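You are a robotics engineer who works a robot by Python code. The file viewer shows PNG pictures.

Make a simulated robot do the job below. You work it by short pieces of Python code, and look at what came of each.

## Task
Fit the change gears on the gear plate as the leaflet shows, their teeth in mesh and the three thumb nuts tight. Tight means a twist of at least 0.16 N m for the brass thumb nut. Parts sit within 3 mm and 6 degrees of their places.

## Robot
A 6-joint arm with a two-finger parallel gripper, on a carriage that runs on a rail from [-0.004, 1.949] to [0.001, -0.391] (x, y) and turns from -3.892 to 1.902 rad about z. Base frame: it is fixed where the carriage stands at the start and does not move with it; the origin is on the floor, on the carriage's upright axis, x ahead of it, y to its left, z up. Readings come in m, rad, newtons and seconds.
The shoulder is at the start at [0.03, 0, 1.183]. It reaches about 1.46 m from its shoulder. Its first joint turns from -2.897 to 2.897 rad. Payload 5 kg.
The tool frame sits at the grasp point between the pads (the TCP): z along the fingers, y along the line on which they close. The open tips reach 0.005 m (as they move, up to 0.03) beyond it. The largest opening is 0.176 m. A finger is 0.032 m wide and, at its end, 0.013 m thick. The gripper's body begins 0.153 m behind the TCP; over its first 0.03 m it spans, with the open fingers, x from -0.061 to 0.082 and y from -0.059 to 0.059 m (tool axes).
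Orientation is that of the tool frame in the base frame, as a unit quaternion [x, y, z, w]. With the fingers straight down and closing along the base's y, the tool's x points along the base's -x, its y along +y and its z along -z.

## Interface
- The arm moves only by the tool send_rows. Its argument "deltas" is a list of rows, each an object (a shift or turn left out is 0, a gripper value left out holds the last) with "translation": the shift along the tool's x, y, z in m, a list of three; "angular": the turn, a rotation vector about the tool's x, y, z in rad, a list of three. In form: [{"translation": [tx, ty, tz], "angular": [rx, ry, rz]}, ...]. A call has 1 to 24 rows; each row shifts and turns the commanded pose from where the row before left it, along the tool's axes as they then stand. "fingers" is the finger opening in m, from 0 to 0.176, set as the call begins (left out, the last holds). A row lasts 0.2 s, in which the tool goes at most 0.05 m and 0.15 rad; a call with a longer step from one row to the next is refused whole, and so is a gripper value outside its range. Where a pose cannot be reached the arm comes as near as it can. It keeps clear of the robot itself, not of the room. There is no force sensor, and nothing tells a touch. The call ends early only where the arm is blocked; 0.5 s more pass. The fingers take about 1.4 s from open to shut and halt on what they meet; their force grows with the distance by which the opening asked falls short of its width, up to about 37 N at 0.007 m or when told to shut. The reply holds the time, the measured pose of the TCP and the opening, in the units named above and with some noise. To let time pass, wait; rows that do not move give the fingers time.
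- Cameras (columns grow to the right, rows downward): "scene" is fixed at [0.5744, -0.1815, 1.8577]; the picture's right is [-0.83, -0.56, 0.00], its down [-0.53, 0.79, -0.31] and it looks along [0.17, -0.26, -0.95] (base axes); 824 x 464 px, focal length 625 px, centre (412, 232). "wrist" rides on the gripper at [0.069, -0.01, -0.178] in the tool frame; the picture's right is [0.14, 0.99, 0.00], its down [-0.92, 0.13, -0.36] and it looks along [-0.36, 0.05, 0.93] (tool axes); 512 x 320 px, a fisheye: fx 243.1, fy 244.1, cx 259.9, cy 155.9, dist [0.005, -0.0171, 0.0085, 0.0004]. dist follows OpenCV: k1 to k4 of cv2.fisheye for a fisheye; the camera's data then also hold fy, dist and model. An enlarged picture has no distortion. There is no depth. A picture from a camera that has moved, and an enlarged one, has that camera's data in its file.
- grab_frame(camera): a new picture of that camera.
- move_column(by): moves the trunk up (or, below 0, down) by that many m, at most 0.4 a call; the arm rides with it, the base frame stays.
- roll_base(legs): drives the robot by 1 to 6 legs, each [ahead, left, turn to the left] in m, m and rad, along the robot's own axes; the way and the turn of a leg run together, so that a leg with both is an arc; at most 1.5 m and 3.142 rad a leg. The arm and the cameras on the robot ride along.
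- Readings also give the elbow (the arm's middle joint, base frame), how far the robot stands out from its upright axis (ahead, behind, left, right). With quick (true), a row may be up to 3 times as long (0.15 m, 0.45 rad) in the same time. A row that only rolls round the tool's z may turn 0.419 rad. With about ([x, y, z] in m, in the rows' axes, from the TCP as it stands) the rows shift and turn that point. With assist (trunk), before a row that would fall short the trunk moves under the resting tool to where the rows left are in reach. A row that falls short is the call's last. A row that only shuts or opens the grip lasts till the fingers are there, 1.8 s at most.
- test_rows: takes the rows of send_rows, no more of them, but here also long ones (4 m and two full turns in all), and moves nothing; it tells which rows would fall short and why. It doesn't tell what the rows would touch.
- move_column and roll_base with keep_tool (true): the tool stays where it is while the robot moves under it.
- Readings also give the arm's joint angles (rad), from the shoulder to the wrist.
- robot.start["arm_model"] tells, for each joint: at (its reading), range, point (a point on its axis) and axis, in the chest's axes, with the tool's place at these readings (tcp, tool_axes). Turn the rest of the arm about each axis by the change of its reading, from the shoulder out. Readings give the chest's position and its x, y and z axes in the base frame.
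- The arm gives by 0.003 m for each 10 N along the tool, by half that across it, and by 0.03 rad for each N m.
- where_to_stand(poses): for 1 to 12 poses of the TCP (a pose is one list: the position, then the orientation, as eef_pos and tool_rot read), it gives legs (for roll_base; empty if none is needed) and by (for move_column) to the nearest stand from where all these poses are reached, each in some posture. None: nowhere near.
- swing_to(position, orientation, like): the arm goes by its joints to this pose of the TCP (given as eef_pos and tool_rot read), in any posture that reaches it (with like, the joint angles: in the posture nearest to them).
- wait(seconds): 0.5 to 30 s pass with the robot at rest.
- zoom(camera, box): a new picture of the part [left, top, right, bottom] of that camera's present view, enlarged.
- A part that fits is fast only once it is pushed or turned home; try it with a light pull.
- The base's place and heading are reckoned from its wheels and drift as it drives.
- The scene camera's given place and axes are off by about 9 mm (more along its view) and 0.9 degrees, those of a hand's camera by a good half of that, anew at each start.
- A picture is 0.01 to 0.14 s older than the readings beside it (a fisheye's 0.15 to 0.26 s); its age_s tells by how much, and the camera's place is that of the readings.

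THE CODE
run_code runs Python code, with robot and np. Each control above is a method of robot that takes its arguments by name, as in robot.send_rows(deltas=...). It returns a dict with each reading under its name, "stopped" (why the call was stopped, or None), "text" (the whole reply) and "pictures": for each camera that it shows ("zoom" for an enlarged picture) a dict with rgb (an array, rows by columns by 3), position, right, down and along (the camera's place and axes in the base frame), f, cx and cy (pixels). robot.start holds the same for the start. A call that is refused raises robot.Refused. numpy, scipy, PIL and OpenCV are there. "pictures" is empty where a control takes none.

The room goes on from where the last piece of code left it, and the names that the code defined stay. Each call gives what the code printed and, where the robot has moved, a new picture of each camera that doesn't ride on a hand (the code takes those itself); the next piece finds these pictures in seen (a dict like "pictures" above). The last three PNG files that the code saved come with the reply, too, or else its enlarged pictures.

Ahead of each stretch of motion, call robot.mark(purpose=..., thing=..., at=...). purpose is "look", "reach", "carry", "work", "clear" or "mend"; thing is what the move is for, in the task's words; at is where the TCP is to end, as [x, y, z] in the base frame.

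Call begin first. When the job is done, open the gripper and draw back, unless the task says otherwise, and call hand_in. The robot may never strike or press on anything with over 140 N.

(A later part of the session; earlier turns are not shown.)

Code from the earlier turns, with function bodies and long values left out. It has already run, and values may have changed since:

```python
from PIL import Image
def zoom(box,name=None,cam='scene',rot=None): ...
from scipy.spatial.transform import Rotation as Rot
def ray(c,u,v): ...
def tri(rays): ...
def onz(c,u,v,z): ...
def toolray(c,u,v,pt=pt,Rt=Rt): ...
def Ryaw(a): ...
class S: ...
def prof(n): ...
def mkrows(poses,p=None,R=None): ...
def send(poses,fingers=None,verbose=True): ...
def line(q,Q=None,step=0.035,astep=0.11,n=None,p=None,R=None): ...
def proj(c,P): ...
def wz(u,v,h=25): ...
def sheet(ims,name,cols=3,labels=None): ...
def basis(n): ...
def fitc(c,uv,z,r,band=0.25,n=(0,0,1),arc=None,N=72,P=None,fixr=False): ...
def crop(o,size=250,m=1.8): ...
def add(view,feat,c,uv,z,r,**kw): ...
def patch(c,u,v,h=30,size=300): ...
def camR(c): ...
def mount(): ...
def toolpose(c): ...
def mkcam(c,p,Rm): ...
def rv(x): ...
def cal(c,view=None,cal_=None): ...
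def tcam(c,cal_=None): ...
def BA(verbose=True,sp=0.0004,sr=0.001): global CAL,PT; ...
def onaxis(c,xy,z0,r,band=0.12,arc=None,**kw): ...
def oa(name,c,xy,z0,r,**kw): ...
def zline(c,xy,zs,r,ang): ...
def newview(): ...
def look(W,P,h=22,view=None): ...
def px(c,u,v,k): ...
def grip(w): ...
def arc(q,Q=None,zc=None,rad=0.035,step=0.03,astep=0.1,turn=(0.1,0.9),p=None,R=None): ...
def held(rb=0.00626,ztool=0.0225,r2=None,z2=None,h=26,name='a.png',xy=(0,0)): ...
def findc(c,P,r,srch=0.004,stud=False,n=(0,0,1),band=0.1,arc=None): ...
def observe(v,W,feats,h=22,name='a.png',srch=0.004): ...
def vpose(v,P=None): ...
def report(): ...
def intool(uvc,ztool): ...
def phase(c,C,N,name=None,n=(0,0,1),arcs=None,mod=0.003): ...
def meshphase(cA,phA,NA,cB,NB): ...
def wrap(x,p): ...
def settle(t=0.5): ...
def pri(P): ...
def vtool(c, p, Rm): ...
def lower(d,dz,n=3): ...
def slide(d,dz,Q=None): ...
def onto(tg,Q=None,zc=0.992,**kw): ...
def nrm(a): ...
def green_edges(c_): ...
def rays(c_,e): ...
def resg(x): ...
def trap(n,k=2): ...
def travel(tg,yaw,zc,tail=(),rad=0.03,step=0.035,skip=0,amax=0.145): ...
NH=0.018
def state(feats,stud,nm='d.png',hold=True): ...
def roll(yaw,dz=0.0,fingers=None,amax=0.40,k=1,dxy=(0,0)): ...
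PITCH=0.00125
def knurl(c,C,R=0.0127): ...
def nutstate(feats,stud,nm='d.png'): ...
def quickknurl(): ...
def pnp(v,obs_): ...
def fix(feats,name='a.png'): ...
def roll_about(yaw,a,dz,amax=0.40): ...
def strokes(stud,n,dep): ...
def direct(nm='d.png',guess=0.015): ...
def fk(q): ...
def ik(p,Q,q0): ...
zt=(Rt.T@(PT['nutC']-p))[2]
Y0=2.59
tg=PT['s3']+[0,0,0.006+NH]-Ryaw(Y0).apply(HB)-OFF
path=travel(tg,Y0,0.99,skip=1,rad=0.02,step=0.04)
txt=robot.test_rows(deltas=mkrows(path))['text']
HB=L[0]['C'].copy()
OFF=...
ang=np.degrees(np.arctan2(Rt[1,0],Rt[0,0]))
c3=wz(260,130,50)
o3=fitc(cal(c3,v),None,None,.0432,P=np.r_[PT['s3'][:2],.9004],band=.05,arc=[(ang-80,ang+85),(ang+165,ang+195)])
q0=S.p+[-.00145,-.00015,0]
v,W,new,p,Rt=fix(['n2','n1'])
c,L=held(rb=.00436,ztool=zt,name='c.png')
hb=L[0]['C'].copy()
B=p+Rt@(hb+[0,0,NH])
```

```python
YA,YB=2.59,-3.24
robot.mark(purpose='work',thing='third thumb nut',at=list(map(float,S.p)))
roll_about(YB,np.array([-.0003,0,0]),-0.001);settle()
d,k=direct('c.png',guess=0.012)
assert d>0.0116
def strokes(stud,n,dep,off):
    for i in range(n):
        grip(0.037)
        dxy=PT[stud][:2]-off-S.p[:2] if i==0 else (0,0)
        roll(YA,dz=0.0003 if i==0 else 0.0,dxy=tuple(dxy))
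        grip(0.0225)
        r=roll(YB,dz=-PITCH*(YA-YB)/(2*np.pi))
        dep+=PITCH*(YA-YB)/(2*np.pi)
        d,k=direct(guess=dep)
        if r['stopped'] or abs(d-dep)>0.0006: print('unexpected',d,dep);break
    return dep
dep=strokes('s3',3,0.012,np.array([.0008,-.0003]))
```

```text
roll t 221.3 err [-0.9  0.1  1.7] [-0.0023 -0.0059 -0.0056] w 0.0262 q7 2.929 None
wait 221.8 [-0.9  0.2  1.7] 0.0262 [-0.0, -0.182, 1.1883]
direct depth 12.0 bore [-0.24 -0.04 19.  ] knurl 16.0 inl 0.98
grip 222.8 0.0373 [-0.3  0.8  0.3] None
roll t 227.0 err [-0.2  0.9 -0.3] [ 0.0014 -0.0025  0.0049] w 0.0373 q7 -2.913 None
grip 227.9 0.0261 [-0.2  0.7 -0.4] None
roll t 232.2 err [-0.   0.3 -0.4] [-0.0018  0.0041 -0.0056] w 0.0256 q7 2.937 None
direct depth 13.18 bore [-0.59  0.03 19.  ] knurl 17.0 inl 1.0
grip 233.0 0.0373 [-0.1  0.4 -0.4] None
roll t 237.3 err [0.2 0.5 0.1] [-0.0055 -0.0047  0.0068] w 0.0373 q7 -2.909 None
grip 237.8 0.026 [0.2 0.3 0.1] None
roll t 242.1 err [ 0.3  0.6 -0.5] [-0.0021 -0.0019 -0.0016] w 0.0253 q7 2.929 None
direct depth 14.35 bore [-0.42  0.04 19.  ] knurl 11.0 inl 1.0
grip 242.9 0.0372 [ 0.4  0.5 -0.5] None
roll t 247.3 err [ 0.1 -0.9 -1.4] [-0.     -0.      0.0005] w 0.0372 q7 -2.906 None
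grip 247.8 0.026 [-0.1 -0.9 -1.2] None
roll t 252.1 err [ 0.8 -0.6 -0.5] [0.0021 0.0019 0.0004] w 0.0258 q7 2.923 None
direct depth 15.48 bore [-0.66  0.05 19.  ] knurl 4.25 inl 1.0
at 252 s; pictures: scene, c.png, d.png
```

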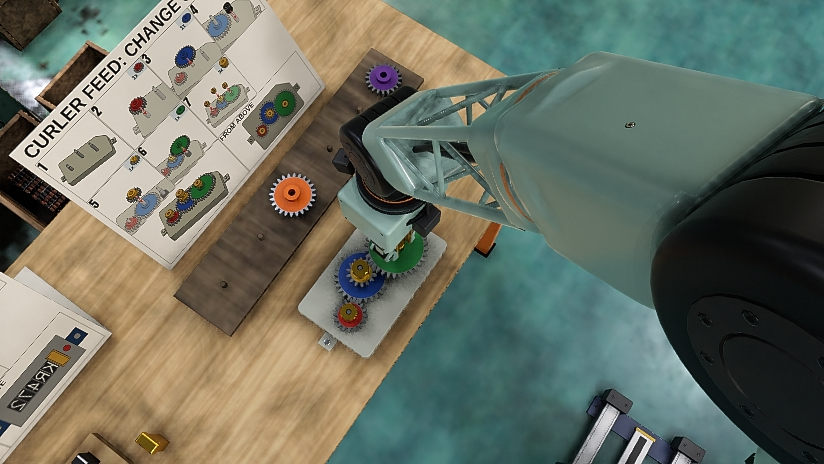

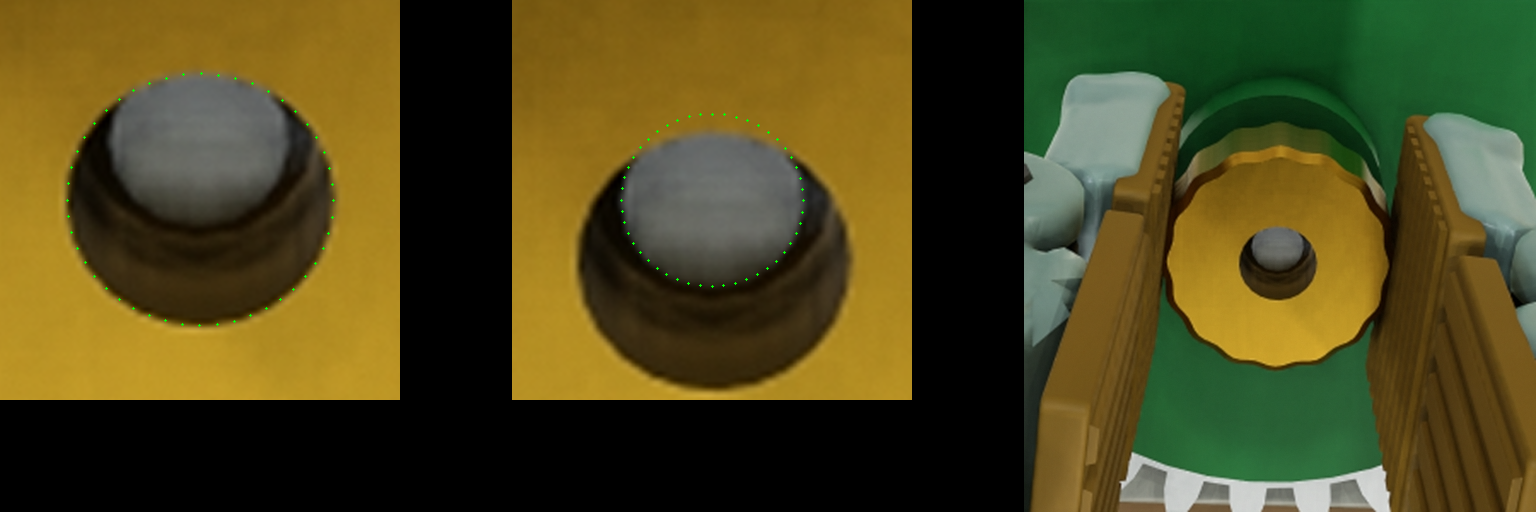

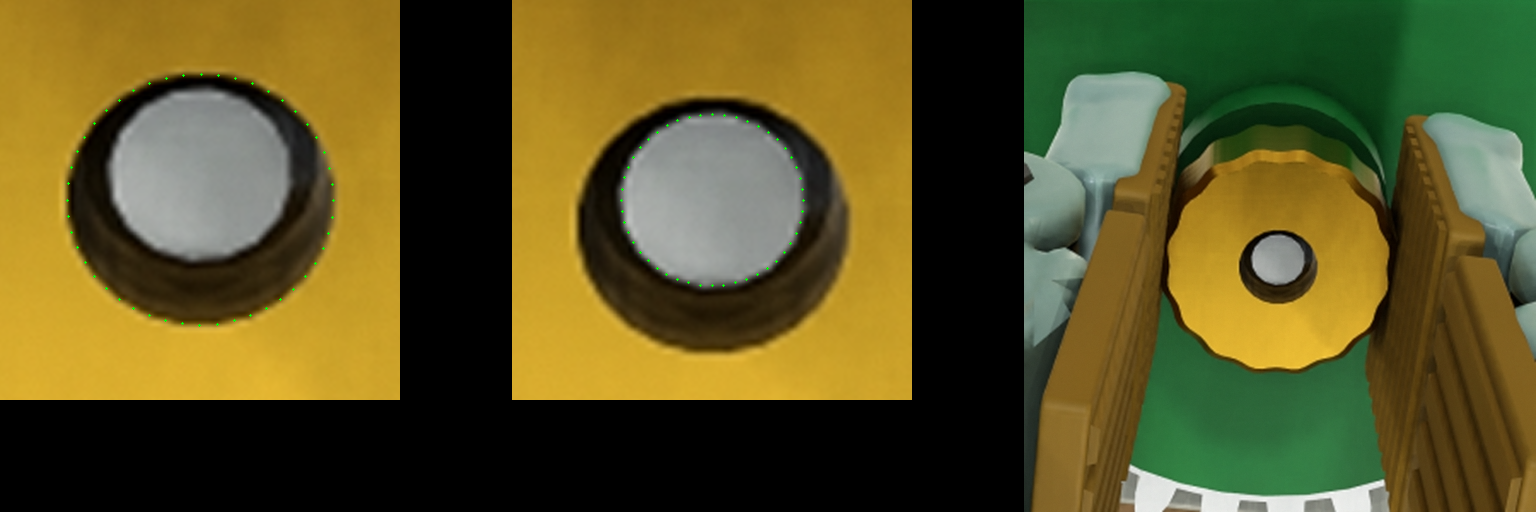

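```python
grip(0.037)
roll(YB+3.3)
grip(0.016);c0=quickknurl()
roll(S.yaw-2.75,dz=-0.0005,amax=0.3);settle()
d,k0=direct('c.png',guess=0.0159)
roll(S.yaw-0.5,amax=0.12);settle()
d,k=direct(guess=0.0159);print('knurl if the nut stood',(k0-np.degrees(.5))%22.5)
OFF=np.array([.0008,-.0003,0])
v,W,new,p,Rt=fix(['n2','n1','s3']);print(S.last['joint angles'])
```

```text
grip 252.8 0.0369 [ 0.8 -0.7 -0.5] None
roll t 255.5 err [ 0.9 -0.5 -0.4] [ 0.0021 -0.0019  0.004 ] w 0.0369 q7 -0.387 None
grip 256.2 0.0267 [ 0.9 -0.6 -0.5] None
knurl 14.25 [-0.85  0.1  18.7 ]
roll t 258.8 err [ 0.8 -0.6 -0.1] [ 0.0009 -0.0039  0.0083] w 0.0267 q7 2.363 None
wait 259.3 [ 0.8 -0.6 -0.1] 0.0267 [0.0001, -0.1821, 1.1883]
direct depth 15.82 bore [-0.64  0.08 19.  ] knurl 6.0 inl 1.0
roll t 260.7 err [ 0.9 -0.6 -0.2] [-0.     -0.002   0.0084] w 0.0267 q7 2.866 None
wait 261.2 [ 0.9 -0.6 -0.3] 0.0267 [0.0001, -0.1821, 1.1883]
direct depth 15.87 bore [-0.79  0.07 19.  ] knurl 22.25 inl 0.99
knurl if the nut stood 22.35211024345884
pnp 51 res [] true-cmd [ 0.8 -0.3  0. ] rot [-0.  -2.   8.4]
51 n2 shift mm [-0.67  0.62  0.  ] r 4.39 inl 1.0
51 n1 shift mm [-0.92  1.09  0.  ] r 4.38 inl 1.0
51 s3 shift mm [-0.77 -0.03  0.  ] r 2.98 inl 1.0
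pnp 51 res [0.2 0.1 0.2] true-cmd [ 0.95 -0.34 -1.78] rot [-0.7 -2.1  7.4]
[0.316, 0.702, 0.0, 1.878, 0.0, 0.56, 2.866]
at 261 s; pictures: scene, c.png, d.png, a.png
```

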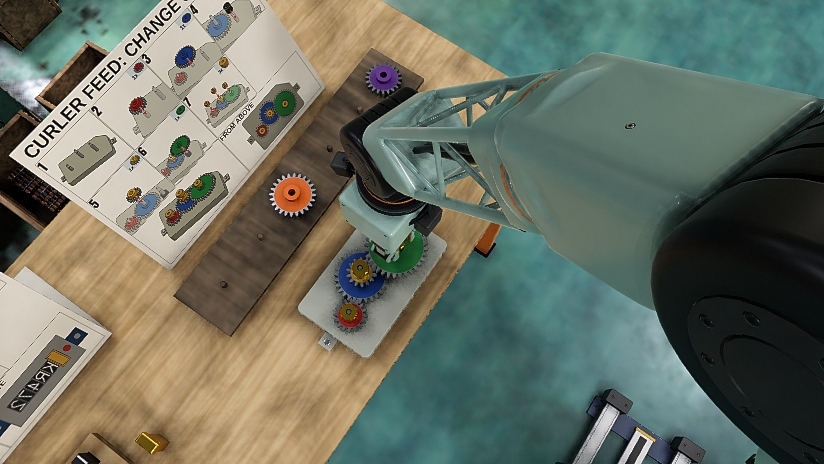

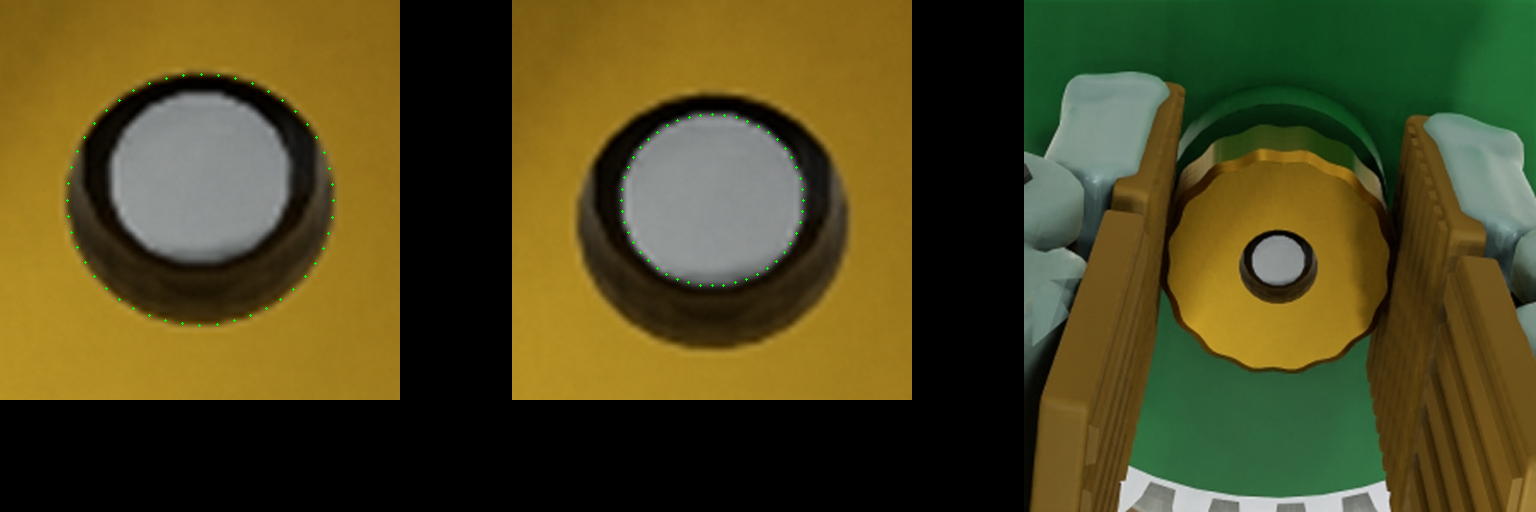

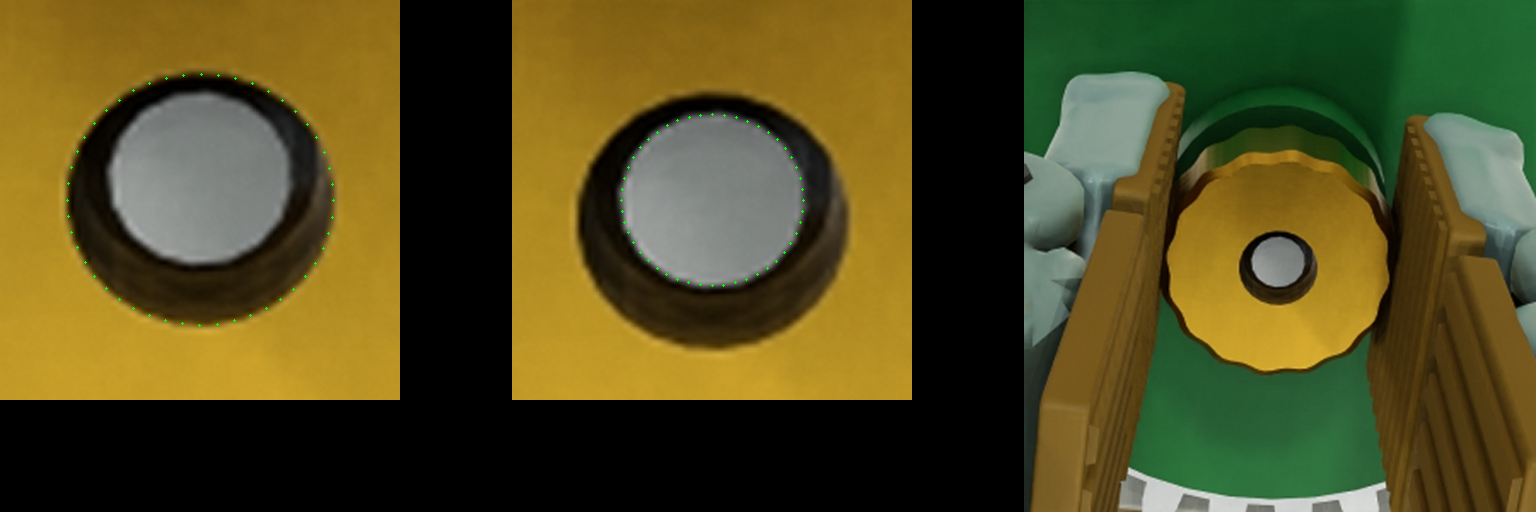

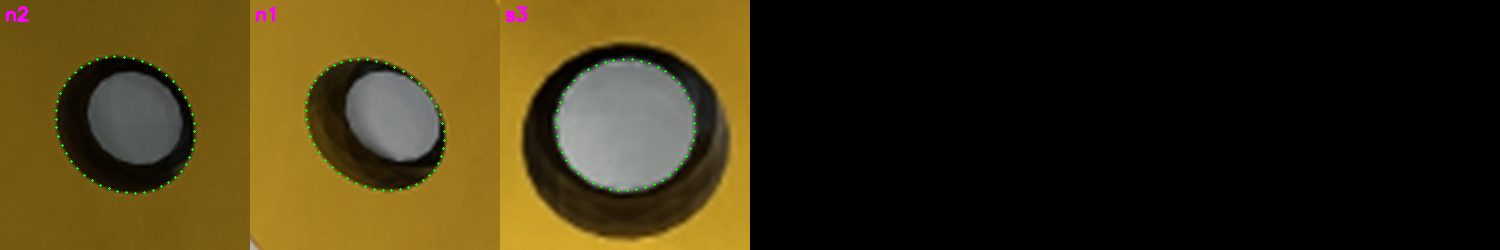

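```python
end=np.array([0.68,-0.55,1.09])
robot.mark(purpose='clear',thing='third thumb nut',at=list(map(float,end)))
r=grip(0.045);print(r['joint angles'],(Rot.from_quat(r['tool_rot'])*S.R.inv()).as_rotvec())
v,W,new,p,Rt=fix(['n2','n1','s3'])
t=prof(10)[:,None];P0=S.p;P1=S.p+[0,0,0.14]
path=[(q_,S.R) for q_ in (1-t)**2*P0+2*t*(1-t)*P1+t*t*end]
txt=robot.test_rows(deltas=mkrows(path))['text'];print(txt);assert txt.startswith('every')
r=send(path,fingers=0.08);settle()
zf=zoom([315,205,440,345],'b.png')
zs=zoom([330,215,430,335])
cs=cal(zs);L=[]
for nm,s_,z0,r_,arc_ in [('red disc','s1',.8804,.0193,None),('blue disc','s2',.8804,.0372,None),('yellow disc','s2',.9004,.0164,[(60,200)]),('green disc','s3',.9004,.0432,None),('nut1','s1',.9094,.00436,None),('nut2','s2',.9295,.00436,None),('nut3','s3',.9295,.00436,None)]:
    o=fitc(cs,None,None,r_,P=np.r_[PT[s_][:2],z0],band=.04 if r_>.01 else .12,arc=arc_,fixr=True);L.append((nm,o));print(nm,'centre - stud mm',np.round((o['C']-PT[s_])[:2]*1e3,2),round(o['inl'],2))
m1=zoom([338,285,368,315]);m2=zoom([358,248,390,282]);sheet([m1,m2],'c.png',cols=2)
```

```text
grip 261.9 0.0451 [ 0.9 -0.6 -0.3] None
[0.316, 0.702, 0.0, 1.878, 0.0, 0.56, 2.875] [-0.     -0.002   0.0004]
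pnp 52 res [] true-cmd [ 0.8 -0.3  0. ] rot [-0.  -2.   0.4]
52 n2 shift mm [-0.59  0.65  0.  ] r 4.4 inl 1.0
52 n1 shift mm [-0.71  1.13  0.  ] r 4.39 inl 1.0
52 s3 shift mm [-0.77  0.03  0.  ] r 2.98 inl 1.0
pnp 52 res [0.1 0.1 0.2] true-cmd [ 0.94 -0.4  -1.77] rot [-0.5 -1.8  0.6]
every row is in reach
t 264.4 cmd [ 0.68 -0.55  1.09] err mm [-2.1 -0.8 -0.5] rot [ 0.0039 -0.0041  0.0024] w 0.0805 stopped None
wait 264.9 [-2.1 -0.9 -0.6] 0.0805 [0.0001, -0.1821, 1.1883]
red disc centre - stud mm [-0.02 -0.14] 1.0
blue disc centre - stud mm [0.21 0.25] 1.0
yellow disc centre - stud mm [ 0.06 -0.45] 1.0
green disc centre - stud mm [0.38 0.11] 1.0
nut1 centre - stud mm [ 0.2  -0.07] 1.0
nut2 centre - stud mm [ 0.18 -0.13] 1.0
nut3 centre - stud mm [ 0.13 -0.13] 1.0
at 265 s; pictures: scene, a.png, b.png, c.png
```

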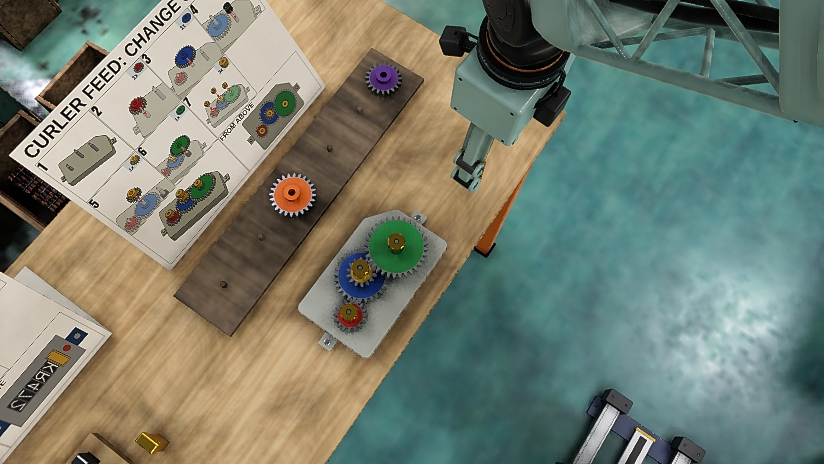

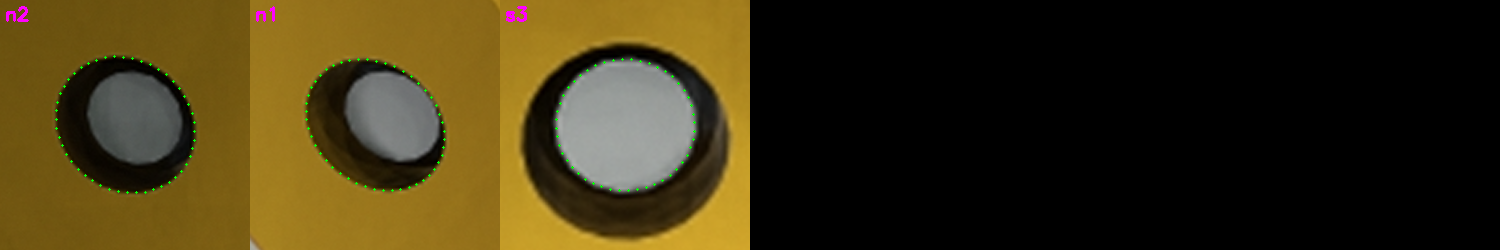

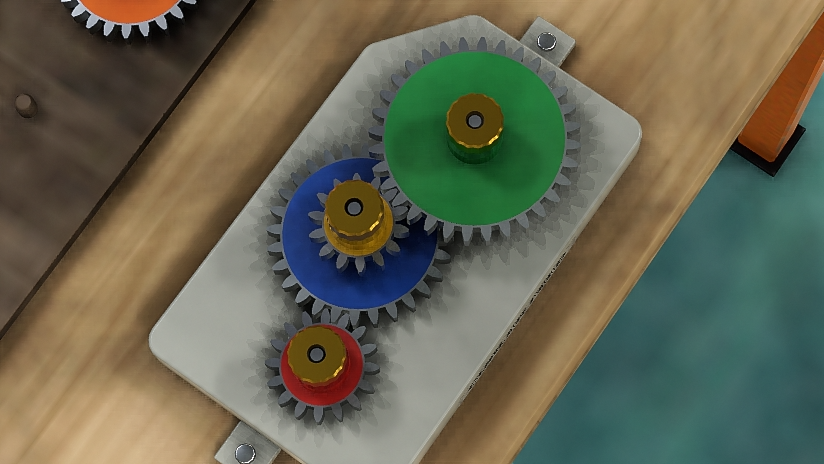

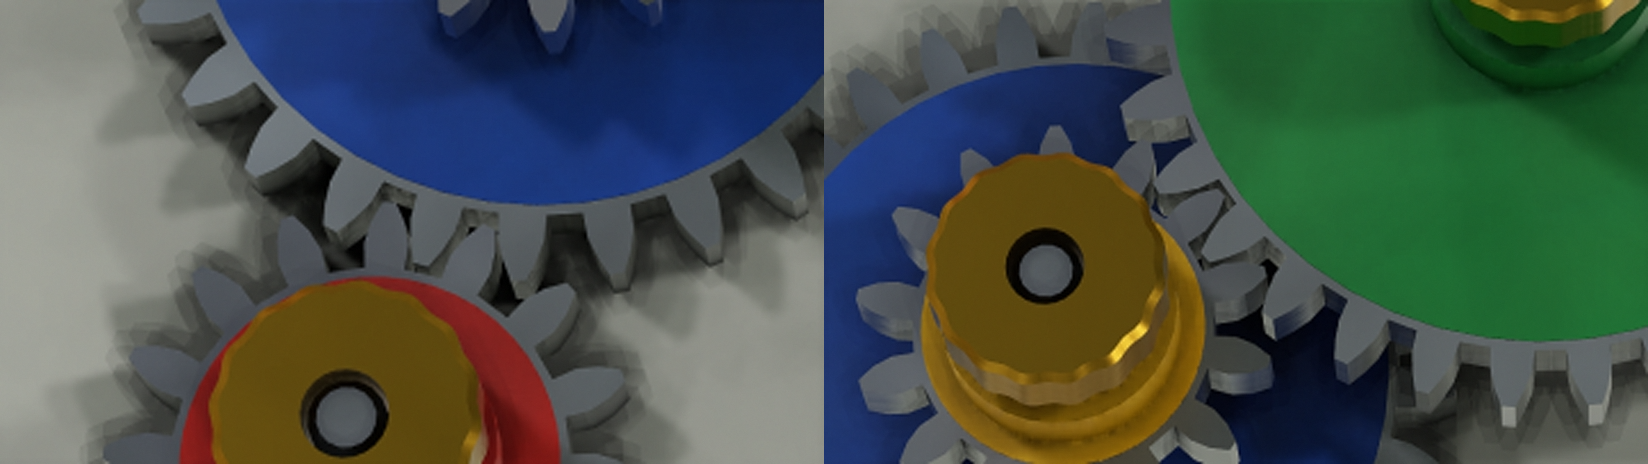

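Request:
hand_in()

```text
Handed in.
```

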